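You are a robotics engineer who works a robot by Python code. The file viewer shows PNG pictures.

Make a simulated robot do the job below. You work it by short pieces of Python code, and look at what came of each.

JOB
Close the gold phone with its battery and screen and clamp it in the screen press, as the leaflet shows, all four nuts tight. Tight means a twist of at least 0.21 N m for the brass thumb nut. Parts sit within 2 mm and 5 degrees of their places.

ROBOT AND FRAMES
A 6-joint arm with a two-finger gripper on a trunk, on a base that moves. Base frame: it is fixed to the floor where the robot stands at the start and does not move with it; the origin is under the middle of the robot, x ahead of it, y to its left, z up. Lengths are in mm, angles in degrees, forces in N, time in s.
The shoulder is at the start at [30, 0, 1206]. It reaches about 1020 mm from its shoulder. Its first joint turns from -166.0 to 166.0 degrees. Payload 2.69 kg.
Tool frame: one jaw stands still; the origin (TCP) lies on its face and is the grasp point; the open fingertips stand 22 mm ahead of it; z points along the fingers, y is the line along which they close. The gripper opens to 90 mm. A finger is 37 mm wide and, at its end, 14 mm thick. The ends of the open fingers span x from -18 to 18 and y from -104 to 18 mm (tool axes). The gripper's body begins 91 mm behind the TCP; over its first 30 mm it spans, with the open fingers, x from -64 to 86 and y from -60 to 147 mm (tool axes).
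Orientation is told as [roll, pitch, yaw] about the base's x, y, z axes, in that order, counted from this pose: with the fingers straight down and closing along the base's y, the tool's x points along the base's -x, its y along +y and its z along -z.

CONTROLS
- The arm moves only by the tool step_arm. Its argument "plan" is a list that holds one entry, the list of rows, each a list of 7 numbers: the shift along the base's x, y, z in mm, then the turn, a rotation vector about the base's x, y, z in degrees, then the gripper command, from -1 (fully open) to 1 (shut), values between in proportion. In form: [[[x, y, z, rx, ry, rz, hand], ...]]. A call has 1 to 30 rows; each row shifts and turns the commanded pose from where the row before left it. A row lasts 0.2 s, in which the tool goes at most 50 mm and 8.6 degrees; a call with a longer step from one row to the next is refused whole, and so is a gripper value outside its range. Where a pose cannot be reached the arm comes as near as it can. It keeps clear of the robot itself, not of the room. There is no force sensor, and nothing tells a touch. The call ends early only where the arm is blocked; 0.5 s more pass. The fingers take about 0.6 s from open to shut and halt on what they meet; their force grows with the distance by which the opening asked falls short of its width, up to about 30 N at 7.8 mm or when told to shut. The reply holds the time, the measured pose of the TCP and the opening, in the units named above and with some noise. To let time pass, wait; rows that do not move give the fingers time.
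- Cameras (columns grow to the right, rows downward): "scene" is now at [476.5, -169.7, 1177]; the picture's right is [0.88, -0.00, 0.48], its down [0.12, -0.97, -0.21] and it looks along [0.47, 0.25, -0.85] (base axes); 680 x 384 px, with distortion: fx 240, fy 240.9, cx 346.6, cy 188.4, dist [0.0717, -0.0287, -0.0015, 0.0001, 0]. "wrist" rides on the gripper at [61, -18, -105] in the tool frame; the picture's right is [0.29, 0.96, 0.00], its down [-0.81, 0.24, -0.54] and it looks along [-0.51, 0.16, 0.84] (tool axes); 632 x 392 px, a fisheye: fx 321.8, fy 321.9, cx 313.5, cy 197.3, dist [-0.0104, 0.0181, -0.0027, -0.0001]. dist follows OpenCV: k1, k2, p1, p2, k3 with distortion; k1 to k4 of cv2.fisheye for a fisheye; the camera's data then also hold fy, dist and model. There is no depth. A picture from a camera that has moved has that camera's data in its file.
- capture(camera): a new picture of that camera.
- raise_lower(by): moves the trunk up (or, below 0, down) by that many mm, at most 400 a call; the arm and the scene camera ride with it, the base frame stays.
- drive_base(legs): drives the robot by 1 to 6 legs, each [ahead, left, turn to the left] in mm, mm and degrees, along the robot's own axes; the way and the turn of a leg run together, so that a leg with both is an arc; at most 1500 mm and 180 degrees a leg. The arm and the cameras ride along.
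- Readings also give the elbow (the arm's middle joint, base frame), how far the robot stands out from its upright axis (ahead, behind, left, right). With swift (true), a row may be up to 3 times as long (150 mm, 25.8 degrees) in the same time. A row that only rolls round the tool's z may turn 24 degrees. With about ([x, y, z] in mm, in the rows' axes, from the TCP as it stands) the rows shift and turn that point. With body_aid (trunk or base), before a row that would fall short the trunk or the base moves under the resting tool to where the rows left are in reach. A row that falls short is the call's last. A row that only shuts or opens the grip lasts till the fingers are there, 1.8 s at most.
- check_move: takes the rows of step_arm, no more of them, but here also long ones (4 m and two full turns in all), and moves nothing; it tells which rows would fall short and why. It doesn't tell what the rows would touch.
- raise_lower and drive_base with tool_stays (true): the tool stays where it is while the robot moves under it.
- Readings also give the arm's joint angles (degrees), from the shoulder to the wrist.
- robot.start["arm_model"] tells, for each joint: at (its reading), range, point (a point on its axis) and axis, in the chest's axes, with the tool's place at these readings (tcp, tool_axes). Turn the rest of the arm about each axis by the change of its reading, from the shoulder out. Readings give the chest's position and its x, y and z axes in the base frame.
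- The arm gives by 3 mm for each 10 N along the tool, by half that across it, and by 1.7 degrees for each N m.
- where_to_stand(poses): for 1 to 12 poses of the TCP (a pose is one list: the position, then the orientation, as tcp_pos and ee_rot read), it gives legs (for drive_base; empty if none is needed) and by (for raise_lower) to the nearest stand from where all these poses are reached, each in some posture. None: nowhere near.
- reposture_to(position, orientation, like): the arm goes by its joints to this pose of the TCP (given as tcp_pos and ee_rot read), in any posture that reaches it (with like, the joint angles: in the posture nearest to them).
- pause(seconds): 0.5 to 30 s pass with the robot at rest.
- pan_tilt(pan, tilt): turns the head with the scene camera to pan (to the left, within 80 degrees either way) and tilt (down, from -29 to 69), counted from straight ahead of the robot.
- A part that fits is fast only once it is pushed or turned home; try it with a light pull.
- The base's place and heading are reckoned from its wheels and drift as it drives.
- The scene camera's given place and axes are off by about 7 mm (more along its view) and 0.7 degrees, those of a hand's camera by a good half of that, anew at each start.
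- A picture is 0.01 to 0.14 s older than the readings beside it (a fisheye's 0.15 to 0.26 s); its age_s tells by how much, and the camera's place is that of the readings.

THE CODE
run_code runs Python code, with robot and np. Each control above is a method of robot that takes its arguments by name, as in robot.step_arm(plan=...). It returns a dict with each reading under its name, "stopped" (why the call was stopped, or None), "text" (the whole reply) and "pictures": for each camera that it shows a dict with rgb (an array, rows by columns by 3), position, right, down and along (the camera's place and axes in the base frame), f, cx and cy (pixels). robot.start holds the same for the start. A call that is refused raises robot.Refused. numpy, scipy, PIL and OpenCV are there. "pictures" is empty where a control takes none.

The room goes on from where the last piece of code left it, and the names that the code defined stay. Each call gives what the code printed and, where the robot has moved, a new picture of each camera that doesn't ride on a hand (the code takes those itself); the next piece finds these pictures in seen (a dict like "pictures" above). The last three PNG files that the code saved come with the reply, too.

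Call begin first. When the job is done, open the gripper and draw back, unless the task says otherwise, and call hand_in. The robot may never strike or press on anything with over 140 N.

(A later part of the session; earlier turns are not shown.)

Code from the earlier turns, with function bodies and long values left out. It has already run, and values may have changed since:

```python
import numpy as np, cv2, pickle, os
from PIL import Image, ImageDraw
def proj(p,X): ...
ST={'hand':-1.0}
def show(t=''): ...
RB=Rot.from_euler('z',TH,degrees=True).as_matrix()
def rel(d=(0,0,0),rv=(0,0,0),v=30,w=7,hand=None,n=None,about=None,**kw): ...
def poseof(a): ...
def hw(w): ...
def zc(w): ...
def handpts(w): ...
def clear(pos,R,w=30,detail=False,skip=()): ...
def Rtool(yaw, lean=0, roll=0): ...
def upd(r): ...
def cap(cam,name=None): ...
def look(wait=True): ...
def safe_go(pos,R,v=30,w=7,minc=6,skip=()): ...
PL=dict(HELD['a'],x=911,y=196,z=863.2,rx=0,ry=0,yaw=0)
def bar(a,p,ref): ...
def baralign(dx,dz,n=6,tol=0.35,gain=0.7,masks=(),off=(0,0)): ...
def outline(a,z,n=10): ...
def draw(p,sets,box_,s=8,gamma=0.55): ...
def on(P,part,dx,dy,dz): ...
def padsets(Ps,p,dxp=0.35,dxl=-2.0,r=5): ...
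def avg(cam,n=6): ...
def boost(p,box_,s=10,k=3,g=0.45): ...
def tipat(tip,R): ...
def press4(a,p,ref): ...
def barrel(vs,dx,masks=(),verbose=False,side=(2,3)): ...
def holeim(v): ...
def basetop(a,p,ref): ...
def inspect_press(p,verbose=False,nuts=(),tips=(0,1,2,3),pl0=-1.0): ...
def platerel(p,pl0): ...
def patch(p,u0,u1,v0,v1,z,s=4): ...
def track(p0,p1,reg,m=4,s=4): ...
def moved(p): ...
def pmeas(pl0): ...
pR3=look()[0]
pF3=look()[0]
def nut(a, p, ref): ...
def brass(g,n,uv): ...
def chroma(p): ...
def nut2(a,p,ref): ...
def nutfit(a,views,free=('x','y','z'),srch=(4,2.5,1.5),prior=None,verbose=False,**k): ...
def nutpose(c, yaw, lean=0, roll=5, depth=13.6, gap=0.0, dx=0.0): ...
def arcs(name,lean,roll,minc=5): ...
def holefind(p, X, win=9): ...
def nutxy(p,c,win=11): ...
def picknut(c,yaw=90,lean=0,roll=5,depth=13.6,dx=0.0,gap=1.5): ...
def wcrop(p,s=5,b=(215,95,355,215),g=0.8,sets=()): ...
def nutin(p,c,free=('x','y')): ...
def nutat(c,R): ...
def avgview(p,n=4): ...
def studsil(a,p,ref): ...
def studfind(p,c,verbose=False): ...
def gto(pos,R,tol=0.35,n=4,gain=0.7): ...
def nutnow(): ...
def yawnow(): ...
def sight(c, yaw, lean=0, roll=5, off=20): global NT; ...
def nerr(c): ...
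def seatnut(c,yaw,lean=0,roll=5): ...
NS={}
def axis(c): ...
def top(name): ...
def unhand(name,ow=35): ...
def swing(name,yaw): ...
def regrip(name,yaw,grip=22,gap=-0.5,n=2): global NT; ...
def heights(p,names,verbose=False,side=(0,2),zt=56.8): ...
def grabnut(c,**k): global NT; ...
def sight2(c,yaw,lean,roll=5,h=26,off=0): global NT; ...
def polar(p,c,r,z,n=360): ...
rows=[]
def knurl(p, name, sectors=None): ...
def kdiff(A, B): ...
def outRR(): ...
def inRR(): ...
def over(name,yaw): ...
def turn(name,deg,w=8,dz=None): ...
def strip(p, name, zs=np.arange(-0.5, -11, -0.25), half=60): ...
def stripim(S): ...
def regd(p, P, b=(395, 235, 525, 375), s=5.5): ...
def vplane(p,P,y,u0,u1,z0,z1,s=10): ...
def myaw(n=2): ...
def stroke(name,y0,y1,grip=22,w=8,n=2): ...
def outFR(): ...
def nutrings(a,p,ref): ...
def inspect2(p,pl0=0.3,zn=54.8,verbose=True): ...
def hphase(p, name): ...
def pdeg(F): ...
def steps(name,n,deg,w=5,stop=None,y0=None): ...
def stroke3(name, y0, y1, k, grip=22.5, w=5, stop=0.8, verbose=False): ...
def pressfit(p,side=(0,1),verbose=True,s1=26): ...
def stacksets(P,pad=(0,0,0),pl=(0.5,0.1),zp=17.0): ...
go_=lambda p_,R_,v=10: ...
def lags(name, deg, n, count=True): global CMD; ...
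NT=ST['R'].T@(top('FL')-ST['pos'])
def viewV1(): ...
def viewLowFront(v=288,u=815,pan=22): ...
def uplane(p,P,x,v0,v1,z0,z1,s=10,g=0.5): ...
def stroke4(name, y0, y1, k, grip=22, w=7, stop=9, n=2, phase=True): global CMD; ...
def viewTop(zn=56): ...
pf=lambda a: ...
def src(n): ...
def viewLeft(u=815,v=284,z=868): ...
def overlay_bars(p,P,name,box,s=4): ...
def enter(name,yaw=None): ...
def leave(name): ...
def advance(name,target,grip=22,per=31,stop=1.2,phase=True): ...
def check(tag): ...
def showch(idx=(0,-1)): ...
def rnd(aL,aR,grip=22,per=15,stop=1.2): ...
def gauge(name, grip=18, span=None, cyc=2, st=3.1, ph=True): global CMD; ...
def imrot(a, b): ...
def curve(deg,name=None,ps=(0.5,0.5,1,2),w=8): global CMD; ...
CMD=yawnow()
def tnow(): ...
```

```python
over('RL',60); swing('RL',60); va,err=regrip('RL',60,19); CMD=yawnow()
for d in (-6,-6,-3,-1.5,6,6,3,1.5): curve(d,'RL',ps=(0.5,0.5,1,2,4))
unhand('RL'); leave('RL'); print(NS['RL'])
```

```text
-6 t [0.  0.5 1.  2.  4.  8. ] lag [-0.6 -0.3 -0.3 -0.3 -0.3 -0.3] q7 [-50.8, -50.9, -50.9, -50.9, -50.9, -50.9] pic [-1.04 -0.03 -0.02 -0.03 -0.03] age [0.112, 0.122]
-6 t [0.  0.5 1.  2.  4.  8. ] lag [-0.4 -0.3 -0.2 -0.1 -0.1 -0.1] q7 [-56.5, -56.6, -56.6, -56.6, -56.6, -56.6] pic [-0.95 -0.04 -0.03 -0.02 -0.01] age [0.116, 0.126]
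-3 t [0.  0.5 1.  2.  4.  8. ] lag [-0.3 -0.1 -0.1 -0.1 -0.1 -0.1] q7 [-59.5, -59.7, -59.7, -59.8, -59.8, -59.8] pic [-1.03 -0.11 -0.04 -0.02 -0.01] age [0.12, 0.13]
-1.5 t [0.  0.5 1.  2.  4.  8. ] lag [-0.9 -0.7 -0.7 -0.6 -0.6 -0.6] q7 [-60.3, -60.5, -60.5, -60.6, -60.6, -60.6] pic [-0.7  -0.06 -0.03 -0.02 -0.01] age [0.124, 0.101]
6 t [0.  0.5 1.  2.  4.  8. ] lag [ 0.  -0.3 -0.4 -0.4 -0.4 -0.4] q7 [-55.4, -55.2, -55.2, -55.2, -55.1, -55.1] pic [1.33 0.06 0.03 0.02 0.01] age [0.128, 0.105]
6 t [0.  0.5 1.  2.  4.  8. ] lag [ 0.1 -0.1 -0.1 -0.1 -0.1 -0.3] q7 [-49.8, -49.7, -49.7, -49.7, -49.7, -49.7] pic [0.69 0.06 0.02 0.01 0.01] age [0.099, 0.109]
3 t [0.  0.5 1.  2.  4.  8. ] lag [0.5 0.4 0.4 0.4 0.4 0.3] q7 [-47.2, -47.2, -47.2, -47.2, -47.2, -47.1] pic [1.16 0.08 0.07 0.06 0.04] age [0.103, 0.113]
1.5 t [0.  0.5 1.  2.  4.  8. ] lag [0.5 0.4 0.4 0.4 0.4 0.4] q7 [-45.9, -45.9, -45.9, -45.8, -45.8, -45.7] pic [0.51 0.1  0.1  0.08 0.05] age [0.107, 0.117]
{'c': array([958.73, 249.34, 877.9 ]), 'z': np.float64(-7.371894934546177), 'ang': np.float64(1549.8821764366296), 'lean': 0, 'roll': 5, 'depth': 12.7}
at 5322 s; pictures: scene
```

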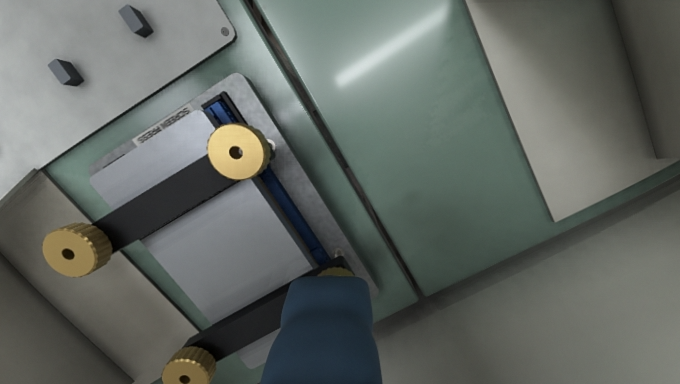

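```python
open('/workdir/runs/start0/lib16.py','w').write('''
def ramp(name,deg,n,hold=2,pitch=True):
    global CMD
    ab=ST['R']@NT; row=rows(np.array([0,0,-deg/360 if pitch else 0]),np.array([0,0,-deg]),n); z=[0,0,0,0,0,0,ST['hand']]
    r=upd(robot.step_arm(plan=[[row]*n+[z]*hold],about=[float(a) for a in RB@ab])); CMD-=deg
    if name: NS[name]['ang']+=deg; NS[name]['z']-=deg/360
    return yawnow()-CMD
def loop(name,n=5,deg=2.0,rows_=5,first=1,passes=2,lead=2):
    # slow passes forth and back; the pictures at the same commanded angle are compared
    data=[]; sg=first; pos=0
    for j in range(passes):
        D={}
        for i in range(n+lead):
            l=ramp(name,sg*deg,rows_); pos+=sg; D[pos]=(l,ST['q'][6],cap('scene'))
        data.append((sg,D)); sg=-sg
    H=[]
    for (s1,A),(s2,B) in zip(data[:-1],data[1:]):
        if s1<0: A,B=B,A
        ks=sorted(set(A)&set(B)); h=np.array([[A[k][0]-B[k][0],B[k][1]-A[k][1],imrot(B[k][2],A[k][2])] for k in ks]); H.append(h)
        print('reading',h[:,0].round(2),'q7',h[:,1].round(1),'picture',h[:,2].round(2))
    H=np.concatenate(H); print('mean',H.mean(0).round(2),'sd',H.std(0).round(2)); return data
''')
exec(open('/workdir/runs/start0/lib16.py').read())
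CMD=yawnow(); D0=loop(None,n=5,first=-1,passes=3)
```

```text
reading [ 0.4  0.4  0.3  0.2  0.2 -0.2] q7 [0.4 0.  0.3 0.1 0.1 0. ] picture [ 0.34  0.11  0.22  0.2   0.03 -0.1 ]
reading [0.3 0.1 0.1 0.2 0.  0. ] q7 [ 0.2 -0.1  0.1  0.3  0.2  0.1] picture [ 0.17 -0.03  0.08  0.21  0.11 -0.08]
mean [0.17 0.14 0.11] sd [0.17 0.14 0.13]
at 5355 s; pictures: scene
```

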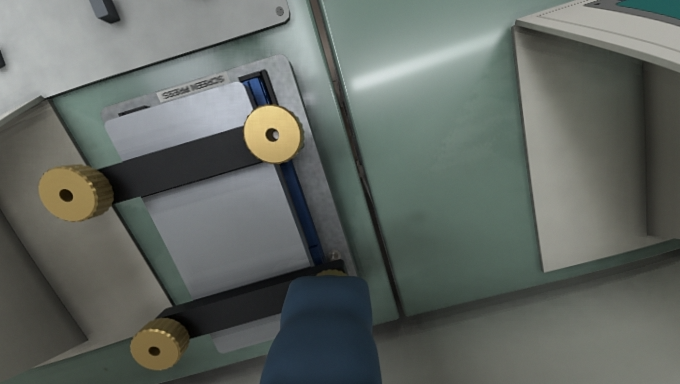

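```python
over('RL',60); swing('RL',60); va,err=regrip('RL',60,18); CMD=yawnow()
for i in range(4): ramp('RL',2,5)
D1=loop('RL',n=5,first=-1,passes=4)
unhand('RL'); leave('RL'); print(NS['RL'])
```

```text
reading [0.5 1.  0.8 0.8 0.5 0.8] q7 [0.7 1.1 0.7 0.7 0.6 0.7] picture [0.61 0.95 0.76 0.8  0.54 0.69]
reading [0.4 0.6 0.6 0.6 0.6 0.7] q7 [0.8 0.7 0.5 0.6 0.8 0.7] picture [0.55 0.52 0.85 0.61 0.7  0.65]
reading [0.5 0.3 0.3 0.6 0.6 0.8] q7 [0.6 0.6 0.3 0.6 0.7 0.9] picture [0.58 0.41 0.59 0.57 0.66 0.82]
mean [0.61 0.68 0.66] sd [0.18 0.16 0.13]
{'c': array([958.73, 249.34, 877.9 ]), 'z': np.float64(-7.394117156768399), 'ang': np.float64(1557.8821764366296), 'lean': 0, 'roll': 5, 'depth': 12.7}
at 5412 s; pictures: scene
```

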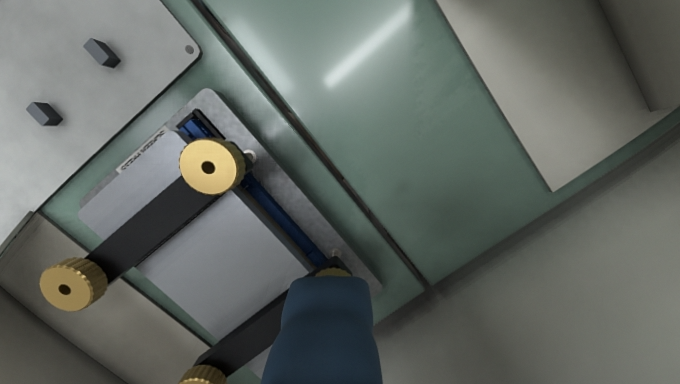

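```python
open('/workdir/runs/start0/lib17.py','w').write('''
def sgauge(name,passes=2,n=5,grip=18,deg=2.0):
    # slow loop that ends on a tightening pass; net advance = lead-in of 6 degrees
    global CMD
    y={'FL':20,'RL':60,'FR':-60,'RR':90}[name]
    swing(name,y); va,err=regrip(name,y,grip); CMD=yawnow(); p0=hphase(avgview(va[1],2),name)
    for i in range(3): ramp(name,deg,5)
    D=loop(name,n=n,deg=deg,first=-1,passes=passes); F=hphase(avgview(look()[1],2),name); sl=-np.degrees(np.angle((F*np.conj(p0)).sum()))/24; sl=sl+15 if sl<-3.5 else sl
    NS[name]['ang']-=sl; NS[name]['z']+=sl/360; H=[]
    for (s1,A),(s2,B) in zip(D[:-1],D[1:]):
        if s1<0: A,B=B,A
        H+=[[A[k][0]-B[k][0],B[k][1]-A[k][1],imrot(B[k][2],A[k][2])] for k in sorted(set(A)&set(B))]
    h=np.mean(H); T=(h-0.14)/3.4; print('==',name,'ang %.0f slip %.1f twist %.3f +- %.3f'%(NS[name]['ang'],sl,T,np.std(np.mean(H,1))/np.sqrt(len(H))/3.4),ST['w']); GL.append((name,{k:round(NS[k]['ang']) for k in NS},round(T,3)))
    unhand(name); return T
''')
exec(open('/workdir/runs/start0/lib17.py').read()); GL=[]
enter('FL',30); advance('FL',1600,grip=18,per=15,stop=1.5); leave('FL')
enter('RL',70); advance('RL',1590,grip=18,per=15,stop=1.5); leave('RL')
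enter('RR'); advance('RR',1592,grip=18,per=10,stop=1.5); sgauge('RR',passes=4); leave('RR')
enter('FR'); advance('FR',1595,grip=18,per=15,stop=1.5); sgauge('FR',passes=4); leave('FR')
```

```text
FL ang 1591 err [-0.2  0.8 -0.5] lag [0.2 0.3 0.1 0.3] mean 0.22 slip 9.4 w 27.0 26.6
FL ang 1595 err [-0.3  0.3 -0.5] lag [0.] mean 0.03 slip 5.0 w 26.4 26.4
FL ang 1595 err [0.3 0.5 0.7] lag [0.1] mean 0.08 slip 4.7 w 26.2 25.9
FL ang 1596 err [0.4 0.3 0.3] lag [0.3] mean 0.30 slip 4.1 w 26.7 26.7
FL ang 1597 err [0.3 0.2 0.2] lag [0.2] mean 0.23 slip 3.5 w 26.2 26.2
RL ang 1573 err [-0.4 -0.5  0.1] lag [0.4 0.  0. ] mean 0.15 slip 17.5 w 26.2 26.0
halt
RR ang 1546 err [-0.3  0.5 -0.5] lag [0.  0.4] mean 0.20 slip 8.6 w 27.0 26.3
RR ang 1560 err [-0.1 -0.2 -0.6] lag [0.4 0.4] mean 0.42 slip 0.9 w 26.9 26.9
RR ang 1575 err [-0.5 -0.   0. ] lag [0.4 0.3] mean 0.33 slip 1.7 w 26.3 26.3
RR ang 1577 err [-0.   0.5  0.4] lag [0.4 0.5] mean 0.46 slip 15.4 w 26.7 26.6
halt
reading [0.  0.7 0.  0.7 0.8 0.5] q7 [0.2 0.7 0.1 0.4 0.7 0.5] picture [0.32 0.94 0.09 0.77 0.82 0.85]
reading [0.  0.6 0.  0.8 0.7 0.6] q7 [0.2 0.6 0.1 0.8 0.6 0.7] picture [ 0.28  0.72 -0.02  0.96  0.88  0.97]
reading [0.6 0.6 0.5 0.7 0.3 0.5] q7 [0.5 0.5 0.3 0.7 0.2 0.7] picture [0.8  0.63 0.53 0.92 0.35 0.83]
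mean [0.48 0.47 0.65] sd [0.28 0.23 0.3 ]
== RR ang 1574 slip 8.2 twist 0.115 +- 0.018 26.0
FR ang 1585 err [-0.1  0.6 -0.4] lag [-0.2  0.3 -0.1  0. ] mean -0.01 slip 9.9 w 26.8 26.8
FR ang 1585 err [ 0.1 -0.   0.4] lag [0.8] mean 0.79 slip 9.6 w 26.4 26.8
FR ang 1585 err [0.2 0.1 0.4] lag [0.] mean 0.00 slip 10.0 w 26.6 26.8
FR ang 1585 err [ 0.2  0.4 -0. ] lag [0.1] mean 0.06 slip 9.9 w 26.3 26.9
FR ang 1586 err [ 0.  -0.1  0.1] lag [0.4] mean 0.42 slip 9.4 w 26.5 26.7
FR ang 1586 err [-0.2  0.1  0.6] lag [0.4] mean 0.36 slip 8.9 w 26.4 27.0
FR ang 1586 err [0.5 0.5 0.3] lag [0.7] mean 0.74 slip 8.6 w 26.1 26.6
FR ang 1586 err [ 0.  -0.4  0.1] lag [0.3] mean 0.31 slip 8.7 w 26.4 27.1
FR ang 1586 err [ 0.  -0.   0.2] lag [0.1] mean 0.05 slip 8.8 w 26.5 26.4
FR ang 1586 err [-0.3  0.   0.5] lag [0.5] mean 0.47 slip 8.5 w 26.4 26.5
FR ang 1587 err [ 0.3 -0.4  0.4] lag [0.2] mean 0.20 slip 8.3 w 26.3 26.8
FR ang 1586 err [ 0.4 -0.5  0.4] lag [0.1] mean 0.12 slip 8.6 w 26.4 26.8
FR ang 1587 err [ 0.4  0.1 -0.4] lag [0.6] mean 0.64 slip 7.7 w 26.4 27.2
FR ang 1587 err [-0.2 -0.  -0.1] lag [0.5] mean 0.54 slip 8.2 w 26.3 26.6
FR ang 1588 err [-0.1  0.4  0.2] lag [0.7] mean 0.68 slip 7.3 w 26.6 26.6
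FR ang 1589 err [-0.3  0.6  0.2] lag [0.8] mean 0.78 slip 6.5 w 26.9 26.9
FR ang 1589 err [ 0.2  0.1 -0.1] lag [0.7] mean 0.69 slip 6.1 w 27.0 27.0
FR ang 1589 err [ 0.1 -0.4  0.7] lag [0.3] mean 0.25 slip 5.5 w 26.7 26.7
FR ang 1590 err [-0.2  0.3  0.4] lag [0.9] mean 0.94 slip 4.6 w 26.6 26.6
FR ang 1591 err [0.2 0.6 0.3] lag [0.4] mean 0.43 slip 4.4 w 26.7 26.7
FR ang 1591 err [ 0.3 -0.3  0.3] lag [0.4] mean 0.38 slip 4.5 w 26.7 26.7
FR ang 1589 err [ 0.1 -0.2 -0.2] lag [0.2] mean 0.16 slip 5.7 w 26.8 26.8
FR ang 1589 err [0.2 0.1 0.1] lag [0.3] mean 0.32 slip 5.6 w 26.6 26.6
FR ang 1590 err [-0.1 -0.   0.5] lag [-0.] mean -0.00 slip 5.2 w 26.6 26.6
FR ang 1591 err [-0.1  0.   0.3] lag [1.] mean 0.95 slip 3.6 w 26.7 26.7
reading [0.3 0.6 0.8 0.9 0.7 1.2] q7 [0.2 0.6 0.8 0.9 0.8 0.8] picture [0.46 0.79 0.68 0.88 1.03 1.27]
reading [0.4 0.9 0.6 0.8 1.  1.2] q7 [0.4 0.9 0.7 0.9 0.7 1. ] picture [0.49 1.05 0.74 0.9  1.31 1.23]
reading [0.2 0.3 0.5 0.9 0.9 0.8] q7 [0.4 0.5 0.4 1.  0.7 1.1] picture [0.48 0.56 0.67 1.07 0.96 1.01]
mean [0.72 0.71 0.86] sd [0.29 0.24 0.27]
== FR ang 1592 slip 5.5 twist 0.184 +- 0.017 26.7
at 5833 s; pictures: scene
```

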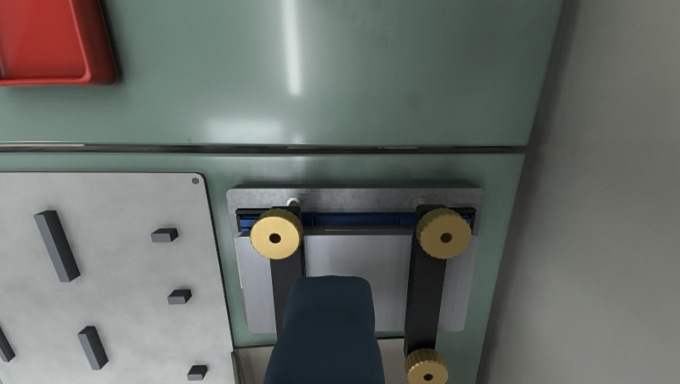

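```python
open('/workdir/runs/start0/lib18.py','w').write('''
def pull(name,y0,n,deg=3.0,grip=17,rows_=5,target=None,maxslip=16,quiet=False,gap=-0.5):
    # slow tightening stroke; tracks the nut in the jaws; the spring-back on release gives the twist
    global CMD
    s=NS[name]; swing(name,y0); va,err=regrip(name,y0,grip,gap=gap); CMD=yawnow(); ph=hphase(avgview(va[1],2),name); L=[];S=[];W=[ST['w']]; a0=s['ang']; z0=s['z']
    for i in range(n):
        L.append(ramp(name,deg,rows_)); W.append(ST['w']); F=hphase(avgview(look(False)[1],2),name)
        S.append(-np.degrees(np.angle((F*np.conj(ph)).sum()))/24); ph=F
        s['ang']=a0+deg*(i+1)-sum(S); s['z']=z0-(s['ang']-a0)/360
        if abs(sum(S))>maxslip or (target and s['ang']>=target): break
    A=cap('scene'); y1=yawnow(); q1=ST['q'][6]; rel(hand=hw(30),n=5); upd(robot.pause(seconds=0.5)); B=cap('scene'); sb=[y1-yawnow(),ST['q'][6]-q1,imrot(B,A)]
    if not quiet: print('lag ',np.round(L,1)); print('slip',np.round(np.cumsum(S),1)); print('w   ',np.round(W,1))
    print('==',name,'ang %.0f -> %.0f'%(a0,s['ang']),'slip %.1f'%sum(S),'spring-back',np.round(sb,2),'twist %.2f'%(np.mean(sb)/1.7),'err',err.round(1))
    unhand(name); return np.array(L),np.array(S),sb
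''')
exec(open('/workdir/runs/start0/lib18.py').read())
enter('FL',40); o=pull('FL',40,16); leave('FL')
```

```text
lag  [ 0.4  0.3  0.1 -0.   0.2  0.4  0.3  0.2]
slip [ 1.7  4.1  6.4  9.7 12.6 14.9 15.5 16.1]
w    [26.8 26.8 26.8 26.3 26.3 25.9 25.9 25.9 25.9]
== FL ang 1597 -> 1604 slip 16.1 spring-back [ 0.2  -0.5  -0.04] twist -0.07 err [-0.3  0.3  0.5]
at 5861 s; pictures: scene
```

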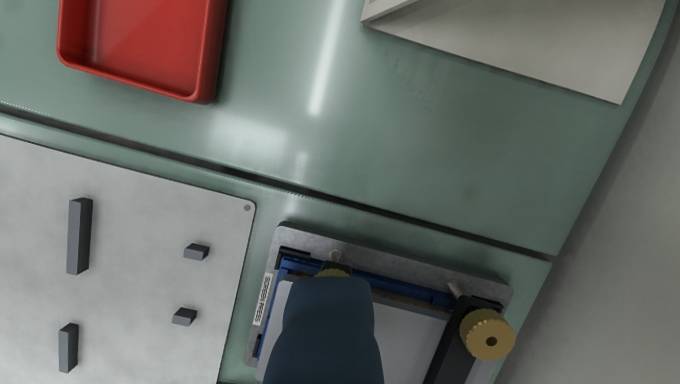

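```python
open('/workdir/runs/start0/lib18.py','w').write('''
def fkyaw():
    return ST['q'][0]-ST['q'][6]
def pull(name,y0,n,deg=3.0,grip=10,rows_=3,target=None,maxslip=40,gap=-0.5,nz=6,back=False):
    # slow tightening stroke; tracks the nut in the jaws; free turns afterwards give the gauge's zero
    global CMD
    s=NS[name]; swing(name,y0); va,err=regrip(name,y0,grip,gap=gap); CMD=yawnow(); ph=hphase(avgview(va[1],2),name); L=[];S=[];W=[];E=[]; w0=ST['w']; a0=s['ang']; z0=s['z']
    for i in range(n):
        L.append(ramp(name,deg,rows_,hold=1)); W.append(ST['w']); F=hphase(avgview(look(False)[1],2),name); E.append(ST['pos']+ST['R']@NT-top(name))
        S.append(-np.degrees(np.angle((F*np.conj(ph)).sum()))/24); ph=F
        s['ang']=a0+deg*(i+1)-sum(S); s['z']=z0-(s['ang']-a0)/360
        if abs(sum(S))>maxslip or (target and s['ang']>=target): break
    unhand(name); Z=[]
    if nz:
        m=min(nz,len(L)); ramp(None,-deg*m,6)
        Z=[ramp(None,deg,rows_,hold=1) for i in range(m)]
    z=np.mean(Z) if nz else 0; L=np.array(L)-z; S=np.array(S); W=np.array(W); mv=S<0.35*deg
    print('lag ',np.round(L,1)); print('slip',np.round(np.cumsum(S),1)); print('w   ',w0,np.round(W,1)); print('zero',np.round(Z,1),'drift',np.round(E[-1],1),'err',err.round(1))
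    T=L[mv].mean()/1.7 if mv.any() else np.nan
    print('==',name,'ang %.0f -> %.0f'%(a0,s['ang']),'twist while turning %.2f (n=%d), while slipping %.2f'%(T,mv.sum(),L[~mv].mean()/1.7 if (~mv).any() else np.nan))
    PL.append((name,{k:round(NS[k]['ang']) for k in NS},L,S,W)); return L,S,W
''')
exec(open('/workdir/runs/start0/lib18.py').read()); PL=[]
enter('RL',90); o=pull('RL',90,24,target=1625); leave('RL')
```

```text
lag  [0.7 0.5 0.3 0.5 0.3 0.1 0.3 0.4 0.2 0.7 0.4 0.3 0.4 0.5]
slip [ 2.1  4.8  8.3 11.9 14.6 17.5 20.5 24.1 26.1 29.  32.1 35.4 38.3 41.5]
w    26.4 [26.4 26.6 26.6 26.6 26.6 26.6 26.2 26.2 26.1 26.2 26.2 26.6 26.6 26.6]
zero [-0.1 -0.1 -0.2  0.2 -0.1 -0.4] drift [0.2 0.5 0.9] err [-0.5 -0.6 -1.1]
== RL ang 1573 -> 1573 twist while turning nan (n=0), while slipping 0.25
at 5897 s; pictures: scene
```

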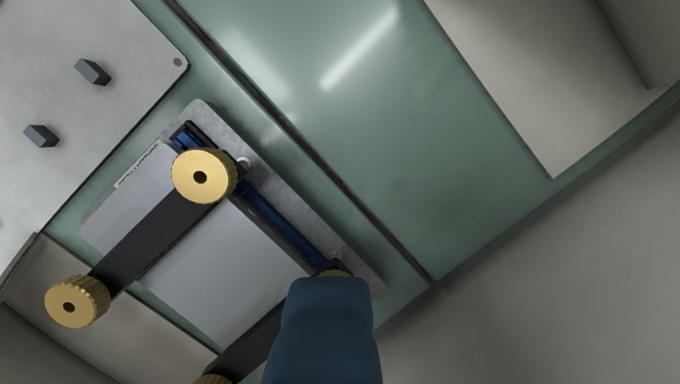

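```python
enter('FL',60); o=pull('FL',60,34,target=1660,maxslip=45,nz=10); leave('FL')
```

```text
lag  [ 0.2 -0.1  0.4 -0.   0.4  0.2  0.3  0.5  0.4  0.4  0.2  0.5  0.4  0.5  0.5  0.5  0.4  0.5  0.8  0.2  0.3 -0.   0.1  0.   0.4  0.6  0.4]
slip [ 1.5  4.4  7.1  9.7 12.4 13.2 13.4 13.1 14.2 13.7 14.  13.9 14.1 14.5 14.5 15.4 17.9 21.  23.4 27.  29.9 33.3 36.4 39.4 42.  44.7 48.3]
w    26.5 [26.5 26.5 26.5 26.1 26.1 26.1 26.1 26.1 26.1 26.1 26.1 26.1 26.1 26.1 26.1 26.1 26.4 26.4 26.6 26.6 26.6 26.4 26.4 26.2 26.2 26.2 26. ]
zero [-0.   0.3  0.4  0.2  0.3 -0.   0.2  0.3  0.4  0.4] drift [ 0.2 -0.4  0.9] err [0.2 0.1 0.4]
== FL ang 1604 -> 1637 twist while turning 0.22 (n=11), while slipping 0.16
at 5946 s; pictures: scene
```

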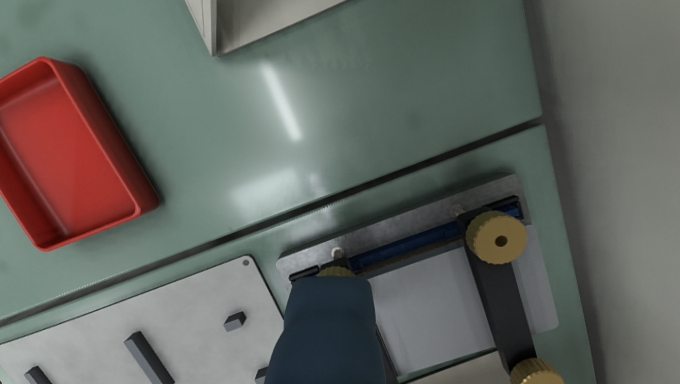

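```python
enter('FR'); o=pull('FR',-36,20,target=1660,maxslip=45,nz=10); leave('FR')
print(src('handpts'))
for roll in (0,5,10):
  for lean in (8,12,16,20,24,28):
    r_=[]
    for y in range(55,135,5):
        pos,R=nutpose(top('RR'),y,lean,roll,12.8,0,1.5); c=clear(pos,R,35); r_.append('%4.0f%s'%(c[0],c[1][1][0] if c[1][1]!='wedge' else 'g'))
    print(roll,lean,''.join(r_))
print('    ',''.join('%4d '%y for y in range(55,135,5)))
```

```text
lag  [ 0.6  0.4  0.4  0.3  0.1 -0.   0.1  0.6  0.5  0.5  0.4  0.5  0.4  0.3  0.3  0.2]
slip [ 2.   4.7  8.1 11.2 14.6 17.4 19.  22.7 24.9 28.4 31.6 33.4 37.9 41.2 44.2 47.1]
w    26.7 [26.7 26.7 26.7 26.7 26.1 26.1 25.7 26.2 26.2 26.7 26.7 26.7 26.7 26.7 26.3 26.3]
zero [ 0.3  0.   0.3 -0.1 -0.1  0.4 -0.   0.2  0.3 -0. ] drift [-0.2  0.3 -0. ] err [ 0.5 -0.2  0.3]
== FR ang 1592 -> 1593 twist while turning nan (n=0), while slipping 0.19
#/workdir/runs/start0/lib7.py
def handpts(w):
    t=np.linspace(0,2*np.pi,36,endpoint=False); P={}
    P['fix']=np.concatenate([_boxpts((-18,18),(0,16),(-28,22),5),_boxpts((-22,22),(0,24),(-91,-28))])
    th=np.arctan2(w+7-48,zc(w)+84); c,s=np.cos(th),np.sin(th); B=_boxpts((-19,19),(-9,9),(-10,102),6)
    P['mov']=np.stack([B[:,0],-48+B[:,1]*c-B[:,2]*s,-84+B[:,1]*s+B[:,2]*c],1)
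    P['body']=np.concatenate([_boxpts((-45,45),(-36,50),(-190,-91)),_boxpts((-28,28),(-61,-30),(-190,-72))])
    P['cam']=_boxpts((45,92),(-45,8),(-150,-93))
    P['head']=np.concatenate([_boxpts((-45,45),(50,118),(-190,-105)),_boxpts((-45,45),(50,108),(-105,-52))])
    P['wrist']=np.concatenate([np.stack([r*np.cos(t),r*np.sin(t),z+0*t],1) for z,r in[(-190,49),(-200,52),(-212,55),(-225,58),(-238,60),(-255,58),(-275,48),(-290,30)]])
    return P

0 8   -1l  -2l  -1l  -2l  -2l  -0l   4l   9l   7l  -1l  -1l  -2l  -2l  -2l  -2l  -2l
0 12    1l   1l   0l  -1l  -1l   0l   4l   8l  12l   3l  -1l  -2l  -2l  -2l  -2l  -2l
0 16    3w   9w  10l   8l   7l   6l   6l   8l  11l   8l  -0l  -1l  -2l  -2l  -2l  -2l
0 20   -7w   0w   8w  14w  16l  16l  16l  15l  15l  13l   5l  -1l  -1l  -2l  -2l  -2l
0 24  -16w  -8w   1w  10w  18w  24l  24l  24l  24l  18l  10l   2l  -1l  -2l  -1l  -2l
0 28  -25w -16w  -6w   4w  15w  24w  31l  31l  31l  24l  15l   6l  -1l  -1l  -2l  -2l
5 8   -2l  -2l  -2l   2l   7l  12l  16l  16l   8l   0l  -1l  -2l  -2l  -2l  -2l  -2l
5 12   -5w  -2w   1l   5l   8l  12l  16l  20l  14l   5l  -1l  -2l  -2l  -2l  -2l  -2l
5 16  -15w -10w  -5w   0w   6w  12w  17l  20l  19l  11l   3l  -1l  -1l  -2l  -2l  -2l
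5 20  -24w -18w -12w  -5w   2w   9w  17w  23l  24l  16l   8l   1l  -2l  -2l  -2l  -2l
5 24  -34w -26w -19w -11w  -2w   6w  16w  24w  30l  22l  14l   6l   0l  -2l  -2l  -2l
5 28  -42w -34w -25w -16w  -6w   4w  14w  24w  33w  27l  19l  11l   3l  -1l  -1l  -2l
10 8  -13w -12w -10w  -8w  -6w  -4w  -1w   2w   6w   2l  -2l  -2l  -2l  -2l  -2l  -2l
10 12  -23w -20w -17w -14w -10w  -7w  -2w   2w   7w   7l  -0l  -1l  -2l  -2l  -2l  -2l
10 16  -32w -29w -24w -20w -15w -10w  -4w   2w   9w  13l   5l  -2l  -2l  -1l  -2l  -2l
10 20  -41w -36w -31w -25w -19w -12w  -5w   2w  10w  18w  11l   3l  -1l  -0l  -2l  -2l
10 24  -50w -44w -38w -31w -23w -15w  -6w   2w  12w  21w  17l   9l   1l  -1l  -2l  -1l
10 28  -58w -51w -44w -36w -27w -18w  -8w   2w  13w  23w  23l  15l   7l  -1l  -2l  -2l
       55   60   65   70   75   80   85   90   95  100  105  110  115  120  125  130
at 5993 s; pictures: scene
```

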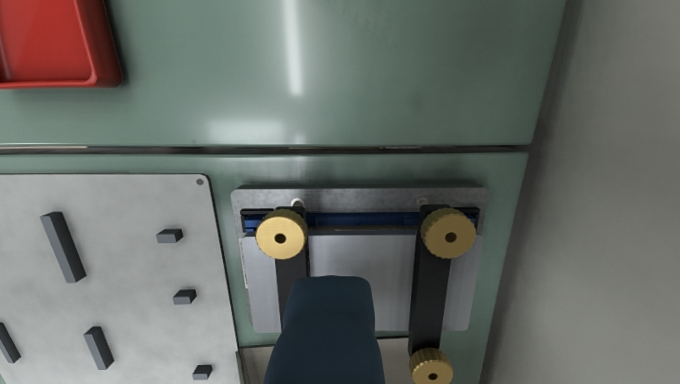

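```python
ys=list(range(62,110,3)); print('     ',''.join('%4d '%y for y in ys))
for roll in (1,2,3):
  for lean in (16,17,18,19,20):
    r_=[]
    for y in ys:
        pos,R=nutpose(top('RR'),y,lean,roll,12.8,0,1.5); c=clear(pos,R,35); r_.append('%4.0f%s'%(c[0],c[1][1][0] if c[1][1]!='wedge' else 'g'))
    print(roll,lean,''.join(r_))
print(zc(27),zc(35),NS['RR'],top('RR'))
for roll,lean in ((5,16),(2,18)):
    for y in (102,85,68):
        pos,R=nutpose(top('RR'),y,lean,roll,12.8,-0.5,1.5); H=handpts(27); print(roll,lean,y,{k:((H[k]@R.T+pos)[np.argmin((H[k]@R.T+pos)[:,2])]-top('RR')).round(1) for k in('fix','mov')},clear(pos,R,35,detail=True))
```

```text
62   65   68   71   74   77   80   83   86   89   92   95   98  101  104  107 
1 16    7w  10l   9l   8l   8l   7l   7l   7l   8l   9l  11l  13l  12l   7l   2l  -1l
1 17    5w   9w  11l  11l  10l  10l  10l   9l  10l  10l  12l  13l  14l   8l   3l  -1l
1 18    3w   7w  11w  13l  13l  12l  12l  12l  12l  12l  13l  14l  15l  10l   5l  -0l
1 19    1w   6w  10w  13w  15l  15l  15l  14l  14l  14l  14l  15l  16l  11l   6l   1l
1 20   -1w   4w   8w  12w  16w  17l  17l  17l  17l  17l  17l  17l  17l  12l   7l   2l
2 16    3w   7w   9l   9l   8l   8l   8l   9l  10l  12l  14l  16l  13l   8l   3l  -1l
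2 17    1w   5w   9w  11l  11l  11l  10l  11l  11l  12l  14l  16l  14l   9l   4l  -1l
2 18   -1w   3w   7w  11w  13l  13l  13l  13l  13l  14l  15l  16l  15l  10l   5l   0l
2 19   -2w   2w   6w  10w  14w  16l  16l  16l  16l  16l  16l  17l  17l  12l   7l   2l
2 20   -4w  -0w   4w   8w  13w  17w  18l  18l  18l  18l  18l  19l  18l  13l   8l   3l
3 16   -0w   3w   6w   9l   9l   9l  10l  11l  12l  14l  16l  18l  13l   8l   3l  -0l
3 17   -2w   1w   5w   8w  12l  11l  12l  12l  13l  15l  16l  18l  14l  10l   5l  -0l
3 18   -4w  -1w   3w   7w  11w  14l  14l  14l  15l  16l  17l  18l  16l  11l   6l   1l
3 19   -6w  -2w   2w   6w  10w  14w  17l  17l  17l  18l  18l  19l  17l  12l   7l   2l
3 20   -8w  -4w  -0w   4w   9w  13w  18w  19l  19l  20l  20l  21l  18l  14l   8l   4l
10.164961636481337 11.01073623543816 {'c': array([958.6 , 143.45, 877.9 ]), 'z': np.float64(-7.028748255026528), 'ang': np.float64(1574.3493718095524), 'lean': 16, 'roll': 5, 'depth': 12.8, 'dx': 1.5} [958.6  143.45 886.17]
5 16 102 {'fix': array([-17.4,  12.1, -17.8]), 'mov': array([ 23.6,  21.8, -17.9])} {('body', 'leaf'): 27, ('cam', 'leaf'): 28, ('head', 'leaf'): 8}
5 16 85 {'fix': array([-13.1,  16.6, -17.8]), 'mov': array([ 28.9,  13.9, -17.9])} {('body', 'wall'): 20, ('cam', 'leaf'): 17, ('wrist', 'wall'): 18}
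5 16 68 {'fix': array([ -7.6,  19.7, -17.8]), 'mov': array([ 31.7,   4.9, -17.9])} {('mov', 'wall'): 25, ('body', 'wall'): 1, ('cam', 'leaf'): 10, ('wrist', 'wall'): -2}
2 18 102 {'fix': array([-16.6,  11.6, -18.4]), 'mov': array([ 24.1,  22. , -16.5])} {('body', 'leaf'): 27, ('cam', 'leaf'): 20, ('head', 'leaf'): 9}
2 18 85 {'fix': array([-12.5,  15.9, -18.4]), 'mov': array([ 29.5,  13.9, -16.5])} {('body', 'wall'): 29, ('cam', 'leaf'): 13, ('wrist', 'wall'): 30}
2 18 68 {'fix': array([ -7.3,  18.9, -18.4]), 'mov': array([ 32.3,   4.7, -16.5])} {('mov', 'wall'): 28, ('body', 'wall'): 7, ('cam', 'leaf'): 14, ('wrist', 'wall'): 7}
at 5993 s; pictures: none, as the robot has not moved
```

```python
def rrset(lean,depth): NS['RR'].update(lean=lean,depth=depth)
for y in (97,90,80,75,72):
    pos,R=nutpose(top('RR'),y,12,5,11.6,2.5,1.5); print(y,clear(pos,R,35,detail=True))
enter('RR'); rrset(12,11.6)
pos,R=nutpose(top('RR'),90,12,5,11.6,2.5,1.5); safe_go(pos+[0,0,2],R,v=3,w=3,minc=4)
o=pull('RR',96,8,target=1660,maxslip=45,nz=7); swing('RR',90); vs=look(); Image.fromarray(vs[1]['rgb'].astype(np.uint8)).save('w.png')
```

```text
97 {('body', 'leaf'): 23, ('cam', 'leaf'): 24, ('head', 'leaf'): 11}
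90 {('body', 'wall'): 30, ('body', 'leaf'): 28, ('cam', 'leaf'): 18, ('head', 'leaf'): 21, ('wrist', 'wall'): 26}
80 {('body', 'wall'): 18, ('cam', 'leaf'): 10, ('wrist', 'wall'): 17}
75 {('body', 'wall'): 14, ('cam', 'leaf'): 6, ('wrist', 'wall'): 13}
72 {('body', 'wall'): 11, ('cam', 'leaf'): 4, ('wrist', 'wall'): 10}
lag  [ 0.2 -0.1 -0.1  0.3  0.3  0.3  0.3  0. ]
slip [ 2.3  4.9  7.4 10.  11.5 12.1 12.  12.7]
w    27.1 [26.6 26.6 26.  26.  26.  26.  26.  26. ]
zero [-0.2 -0.4 -0.  -0.1  0.2 -0.1 -0.4] drift [ 0.2 -0.7  0.6] err [-0.7  0.2 -0.3]
== RR ang 1574 -> 1586 twist while turning 0.14 (n=3), while slipping 0.10
at 6027 s; pictures: scene, w.png
```

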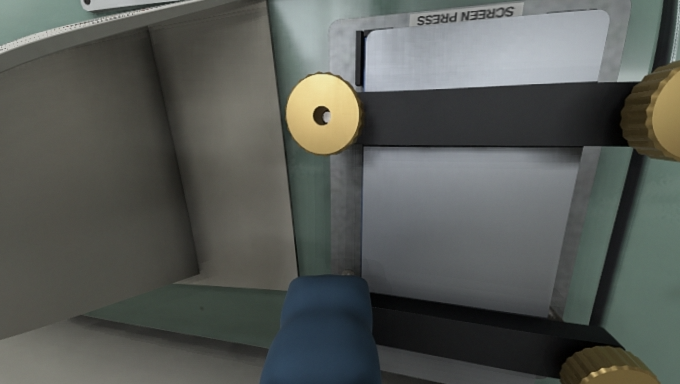

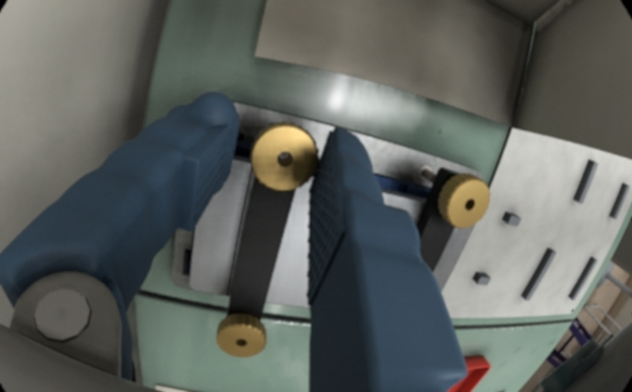

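```python
def rrgo(lean,depth,yaw=90):
    swing('RR',90); rrset(lean,depth); pos,R=nutpose(top('RR'),90,lean,5,depth,2.5,1.5); safe_go(pos+[0,0,2],R,v=3,w=3,minc=4)
    pos,R=nutpose(top('RR'),yaw,lean,5,depth,2.5,1.5); print('clearance at start',clear(pos+[0,0,2],R,35))
rrgo(18,12.6,103); o=pull('RR',103,7,target=1660,maxslip=45,nz=7)
```

```text
clearance at start (np.float64(8.7), ('head', 'leaf'))
lag  [0.2 0.3 0.1 0.3 0.4 0.1 0.1]
slip [0.4 1.3 2.2 1.8 1.3 1.5 2. ]
w    26.3 [26.3 26.3 26.3 26.3 26.3 26.  26. ]
zero [0.3 0.1 0.2 0.1 0.1 0.2 0.3] drift [ 0.3 -0.3  0.3] err [ 0.3  0.1 -0.1]
== RR ang 1586 -> 1605 twist while turning 0.13 (n=7), while slipping nan
at 6049 s; pictures: scene
```

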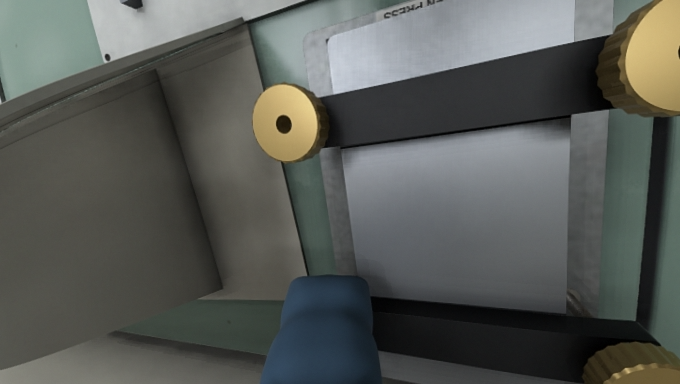

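```python
rrgo(13,11.4,84); o=pull('RR',84,4,target=1700,maxslip=45,nz=4)
rrgo(18,12.6,103); o=pull('RR',103,7,target=1700,maxslip=45,nz=7)
```

```text
clearance at start (np.float64(12.0), ('cam', 'leaf'))
lag  [0.4 0.5 0.8 0.2]
slip [1.9 2.1 1.6 4. ]
w    26.1 [26.1 26.1 26.1 26.3]
zero [ 0.  -0.1  0.1 -0.1] drift [-0.2 -1.1  0.4] err [-0.5 -0.4 -0. ]
== RR ang 1605 -> 1613 twist while turning 0.40 (n=2), while slipping 0.19
clearance at start (np.float64(8.7), ('head', 'leaf'))
lag  [0.3 0.4 0.4 0.2 0.4 0.5 0.4]
slip [0.7 0.8 1.5 1.6 1.5 1.8 2.3]
w    26.6 [26.6 26.6 26.6 26.6 26.6 26.6 26.6]
zero [-0.3 -0.  -0.  -0.3  0.1 -0.3 -0.5] drift [ 0.5 -0.1 -0.1] err [ 0.  -0.1 -0.1]
== RR ang 1613 -> 1631 twist while turning 0.21 (n=7), while slipping nan
at 6088 s; pictures: scene
```

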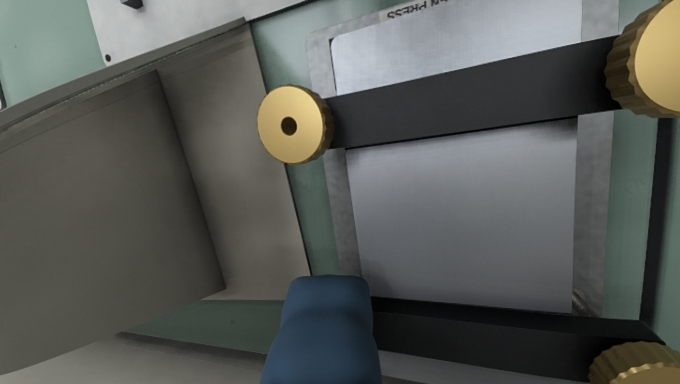

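```python
rrgo(13,11.6,84); o=pull('RR',84,4,target=1700,maxslip=45,nz=4)
rrgo(18,12.6,103); o=pull('RR',103,7,target=1700,maxslip=45,nz=7)
```

```text
clearance at start (np.float64(12.1), ('cam', 'leaf'))
lag  [0.5 0.5 0.5 1.1]
slip [-0.2  0.2  0.8  1.6]
w    25.8 [25.8 25.8 25.8 26.6]
zero [0.2 0.5 0.2 0.3] drift [-0.5 -0.5  0.3] err [-0.6  0.1  0.2]
== RR ang 1631 -> 1642 twist while turning 0.38 (n=4), while slipping nan
clearance at start (np.float64(8.7), ('head', 'leaf'))
lag  [ 0.4  0.4  0.4  0.4  0.3  0.1 -0.1]
slip [ 0.4  3.3  6.5 10.  13.5 16.3 19.7]
w    26.4 [26.4 26.8 26.8 26.8 26.8 26.8 26.3]
zero [ 0.2 -0.1  0.1  0.1 -0.1 -0.2 -0.3] drift [ 0.3 -0.   0.4] err [-0.2  0.  -0.2]
== RR ang 1642 -> 1643 twist while turning 0.26 (n=1), while slipping 0.17
at 6130 s; pictures: scene
```

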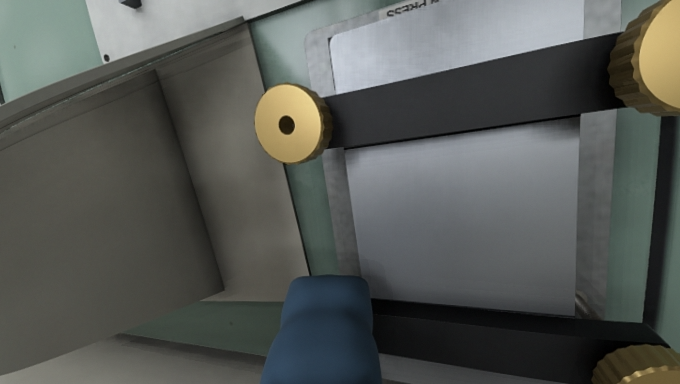

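```python
rrgo(16,12.8,90); leave('RR')
enter('RL',100); o=pull('RL',100,32,target=1680,maxslip=70,nz=16); leave('RL')
enter('FL',60); o=pull('FL',60,32,target=1700,maxslip=70,nz=16); leave('FL')
```

```text
clearance at start (np.float64(16.7), ('cam', 'leaf'))
lag  [-0.1  0.1  0.7  0.5  0.5  0.5  0.1  0.3  0.3 -0.1 -0.1  0.3  0.6  0.6  0.6  0.5  0.5  0.4 -0.1  0.   0.1  0.   0.7  0.5]
slip [ 1.5  4.8  7.1 10.3 13.9 16.7 20.3 22.8 25.8 29.6 32.2 34.8 37.9 41.4 44.1 47.1 49.9 53.  56.2 60.  62.6 65.7 68.2 70.9]
w    26.4 [26.4 25.9 26.6 26.6 26.6 26.9 26.9 26.9 26.9 26.6 26.6 26.3 26.3 26.2 26.2 26.9 26.9 26.9 26.9 26.3 26.3 26.  26.  26.4]
zero [ 0.3  0.1  0.   0.1  0.2 -0.  -0.1  0.1  0.1  0.3  0.2  0.2  0.4  0.1  0.4  0.3] drift [-0.4 -0.2  1. ] err [-0.5  0.2  0.1]
== RL ang 1573 -> 1574 twist while turning nan (n=0), while slipping 0.20
lag  [ 0.3  0.1 -0.1  0.   0.2  0.5  0.5  0.5  0.2  0.5  0.1  0.2 -0.2  0.2  0.4  0.4  0.6  0.5  0.2  0.2  0.3  0.1  0.   0.1]
slip [ 2.   5.1  8.5 11.1 14.1 16.5 20.2 22.7 25.8 29.1 32.3 35.4 37.8 41.2 44.4 47.4 49.9 53.  56.1 58.8 61.9 65.4 68.7 71.6]
w    26.9 [26.9 26.9 26.7 26.7 26.1 26.4 26.4 26.4 26.8 26.8 26.8 26.3 26.3 26.3 26.  26.6 26.6 26.6 26.9 26.9 26.9 26.3 26.3 26.4]
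zero [ 0.2 -0.2  0.1 -0.2 -0.2  0.1 -0.1  0.   0.  -0.1 -0.2 -0.2  0.2 -0.1  0.2  0. ] drift [-1.  -0.1  1.7] err [ 0.1  0.5 -0.1]
== FL ang 1637 -> 1638 twist while turning nan (n=0), while slipping 0.16
at 6241 s; pictures: scene
```

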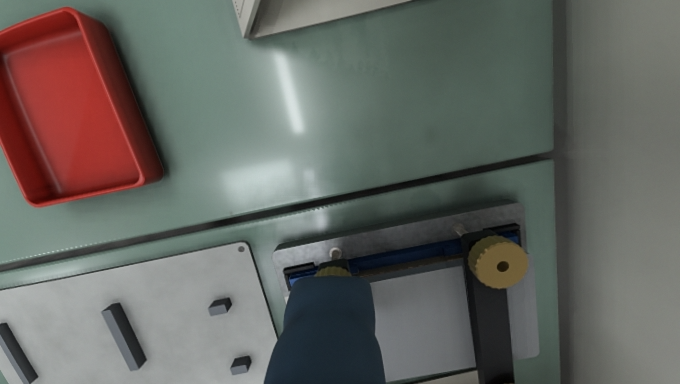

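```python
enter('FR'); o=pull('FR',-36,20,target=1680,maxslip=70,nz=14); leave('FR')
check('tight')
```

```text
lag  [ 0.6  0.3  0.4  0.1  0.3  0.1  0.3  0.4  0.5  0.3  0.3  0.4  0.2  0.2 -0.   0.2  0.3  0.7  0.4  0.5]
slip [ 2.   4.   8.7 10.9 15.3 17.7 20.3 22.9 26.  29.9 32.  35.1 37.5 41.4 43.8 46.  50.1 52.6 55.5 59.4]
w    26.9 [26.9 26.9 26.9 26.9 26.7 26.7 25.8 26.6 26.6 26.6 26.6 26.6 26.6 26.3 26.3 25.9 25.9 25.9 26.5 26.5]
zero [-0.4 -0.2 -0.4 -0.  -0.3  0.1 -0.4 -0.2  0.  -0.1  0.  -0.2 -0.1 -0.1] drift [-0.4  1.   0.6] err [ 0.5 -0.1 -0.5]
== FR ang 1593 -> 1593 twist while turning nan (n=0), while slipping 0.17
700 {} {'FL': (np.float64(-5.45), [0.3, -0.1])}
tight {'FL': 1638, 'RL': 1574, 'FR': 1593, 'RR': 1643} {'FL': (np.float64(-7.77), [0.2, -0.1])}
at 6322 s; pictures: scene, chk.png
```

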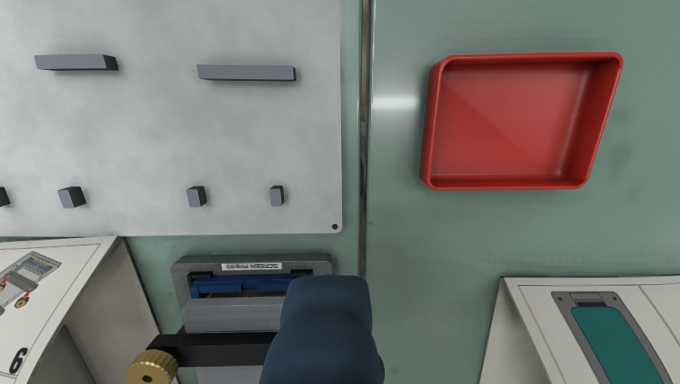

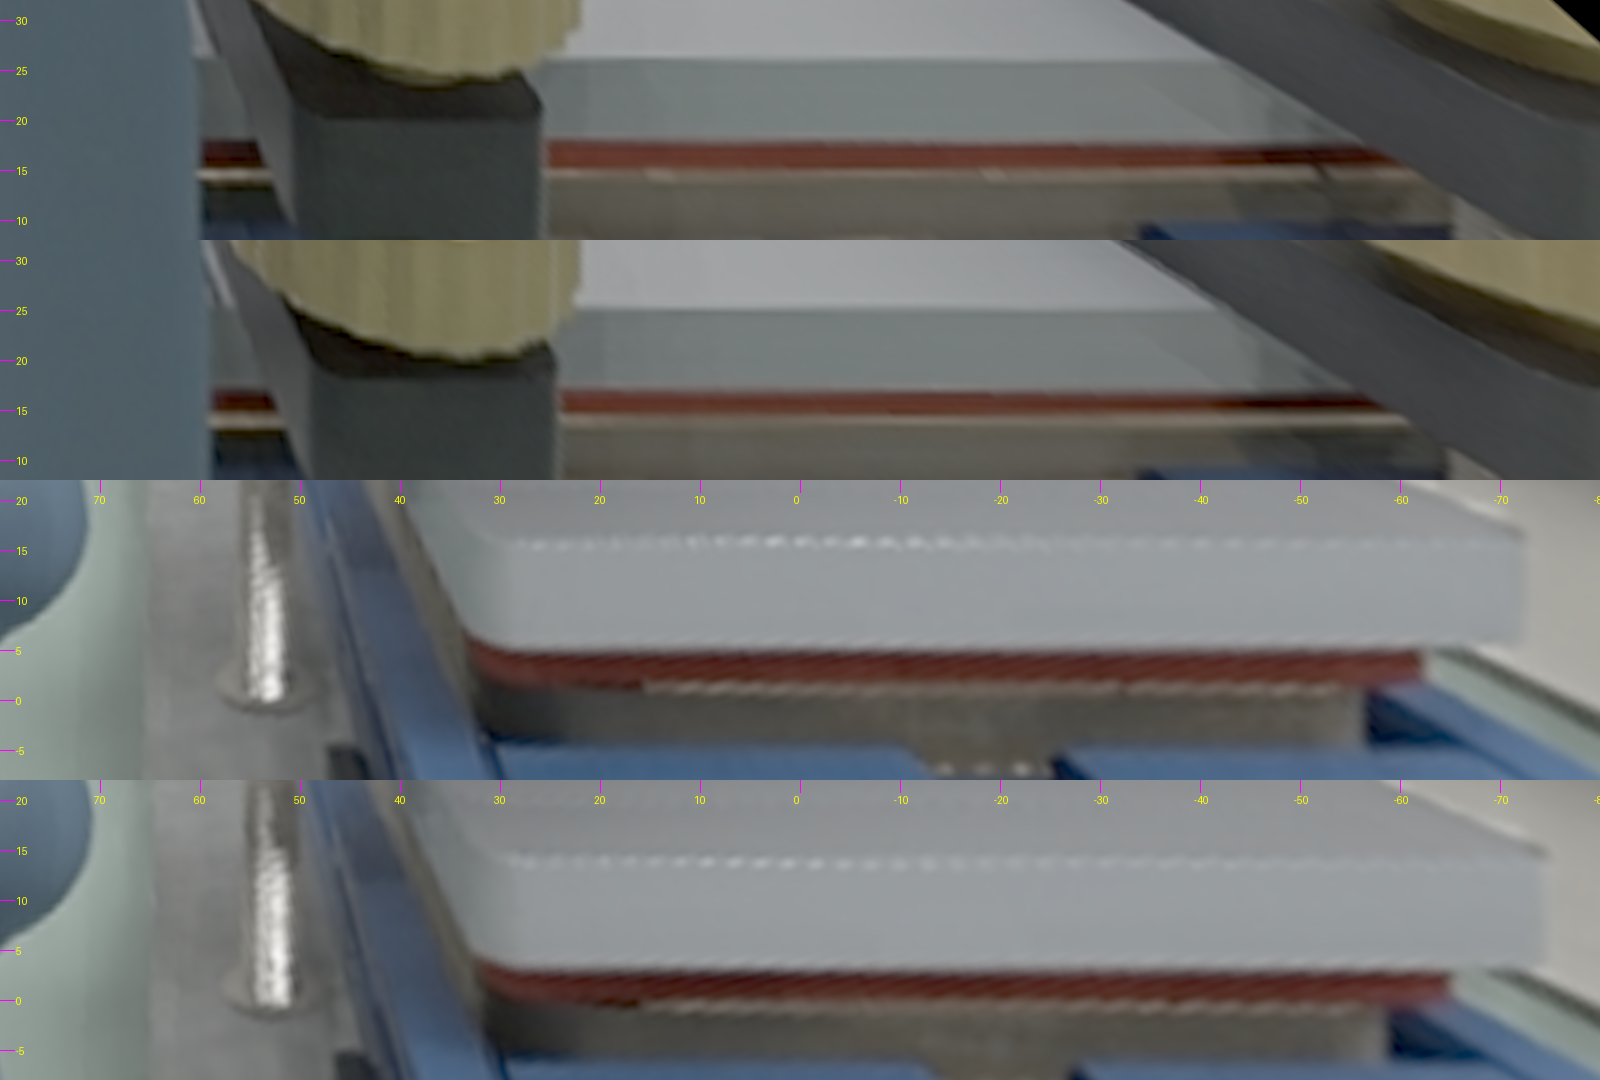

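```python
safe_go([880,245,945],Rtool(90),v=20); enter('RR')
for rep in range(3):
    rrgo(20,12.6,105); o=pull('RR',105,8,deg=2.0,target=1700,maxslip=45,nz=8)
rrgo(16,12.8,90); leave('RR'); show()
```

```text
clearance at start (np.float64(8.1), ('head', 'leaf'))
lag  [0.8 1.  0.7 1.  0.7 0.7 0.6 0.7]
slip [ 0.3  3.   5.3  7.1  9.6 11.1 13.3 15.4]
w    25.9 [25.9 26.3 26.3 26.3 27.  27.  27.  27. ]
zero [ 0.1 -0.1 -0.2  0.   0.3  0.2 -0.1 -0.1] drift [-0.1  1.4  1.1] err [ 0.  -0.3 -0.1]
== RR ang 1643 -> 1644 twist while turning 0.46 (n=1), while slipping 0.45
clearance at start (np.float64(8.1), ('head', 'leaf'))
lag  [0.9 0.9 1.2 0.8 0.7 0.4 0.7 0.7]
slip [ 0.6  3.1  5.5  7.7  9.6 11.6 13.7 15.3]
w    26.2 [26.2 26.2 26.2 26.2 26.9 26.9 26.9 26.9]
zero [-0.2 -0.5 -0.4 -0.2 -0.3 -0.5 -0.4 -0.5] drift [-0.5  1.1  0.2] err [ 0.3 -0.3  0.4]
== RR ang 1644 -> 1644 twist while turning 0.51 (n=1), while slipping 0.44
clearance at start (np.float64(8.1), ('head', 'leaf'))
lag  [0.7 0.6 0.7 0.6 0.2 0.2 0.5 0.2]
slip [ 0.7  3.8  4.5  7.5  9.9 12.2 13.6 15.9]
w    26.1 [26.1 26.5 26.5 26.5 26.8 26.8 26.8 26.8]
zero [0.6 0.2 0.2 0.2 0.6 0.2 0.4 0.5] drift [-0.  -0.1  0.3] err [-0.   0.7 -0.2]
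== RR ang 1644 -> 1644 twist while turning 0.43 (n=1), while slipping 0.27
clearance at start (np.float64(16.7), ('cam', 'leaf'))
 pos [934.14 223.81 933.99] rpy [ 5.    0.   89.78] w 34.7 q [-14.7, 51.0, 0.0, 61.2, 1.3, 72.3, -75.6] t 6412.0
at 6412 s; pictures: scene
```

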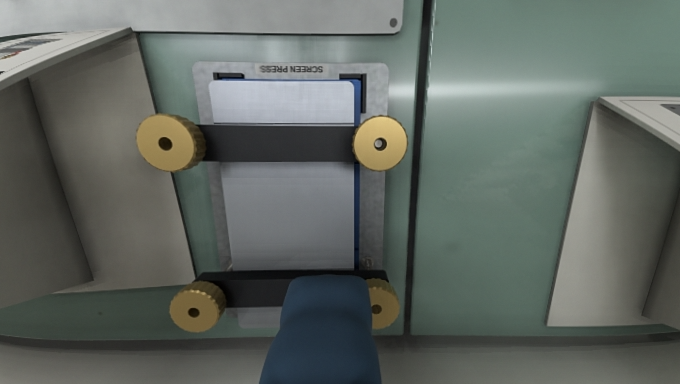

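```python
p,P1,a=viewTop(zn=53.3); pTf=p
print('refs',pF3['tcp'].round(1),pF3['head'],pR3['tcp'].round(1),pR3['head'])
c,R=poseof(P1); s=8; U,V=np.meshgrid(np.arange(-95,95,1/s),np.arange(70,-70,-1/s)); X=np.stack([U.ravel(),V.ravel(),0*U.ravel()+39.2],1)@R.T+c; uv=proj(p,X).astype(np.float32)
im=cv2.remap(p['rgb'].astype(np.float32),uv[:,0].reshape(U.shape),uv[:,1].reshape(U.shape),cv2.INTER_CUBIC); im=Image.fromarray((255*(np.clip(im,0,255)/255)**0.55).astype(np.uint8)); d=ImageDraw.Draw(im)
for u in (-57.9,-38.1,38.1,57.9):
    for v in range(-36,37,12): d.line([(u+95)*s,(70-v)*s-10,(u+95)*s,(70-v)*s+10],fill=(255,0,255))
im.save('topf.png')
```

```text
{'x': 911.44, 'y': 195.49, 'z': 831.9, 'yaw': 0.01, 'rx': -0.05, 'ry': -0.22, 'zn': 53.4} n [64, 55] med 0.16 in 0.97 
{'x': 911.34, 'y': 195.38, 'z': 861.16, 'yaw': 0.15} n [96] med 0.27 in 0.99 
plate [ 0.02 -0.14 29.26] [ 0.   -0.    0.15]
refs [783.7 272.1 857.2] [0.0, 30.0] [910.  281.7 861.2] [0.0, 30.0]
at 6417 s; pictures: scene, topf.png
```

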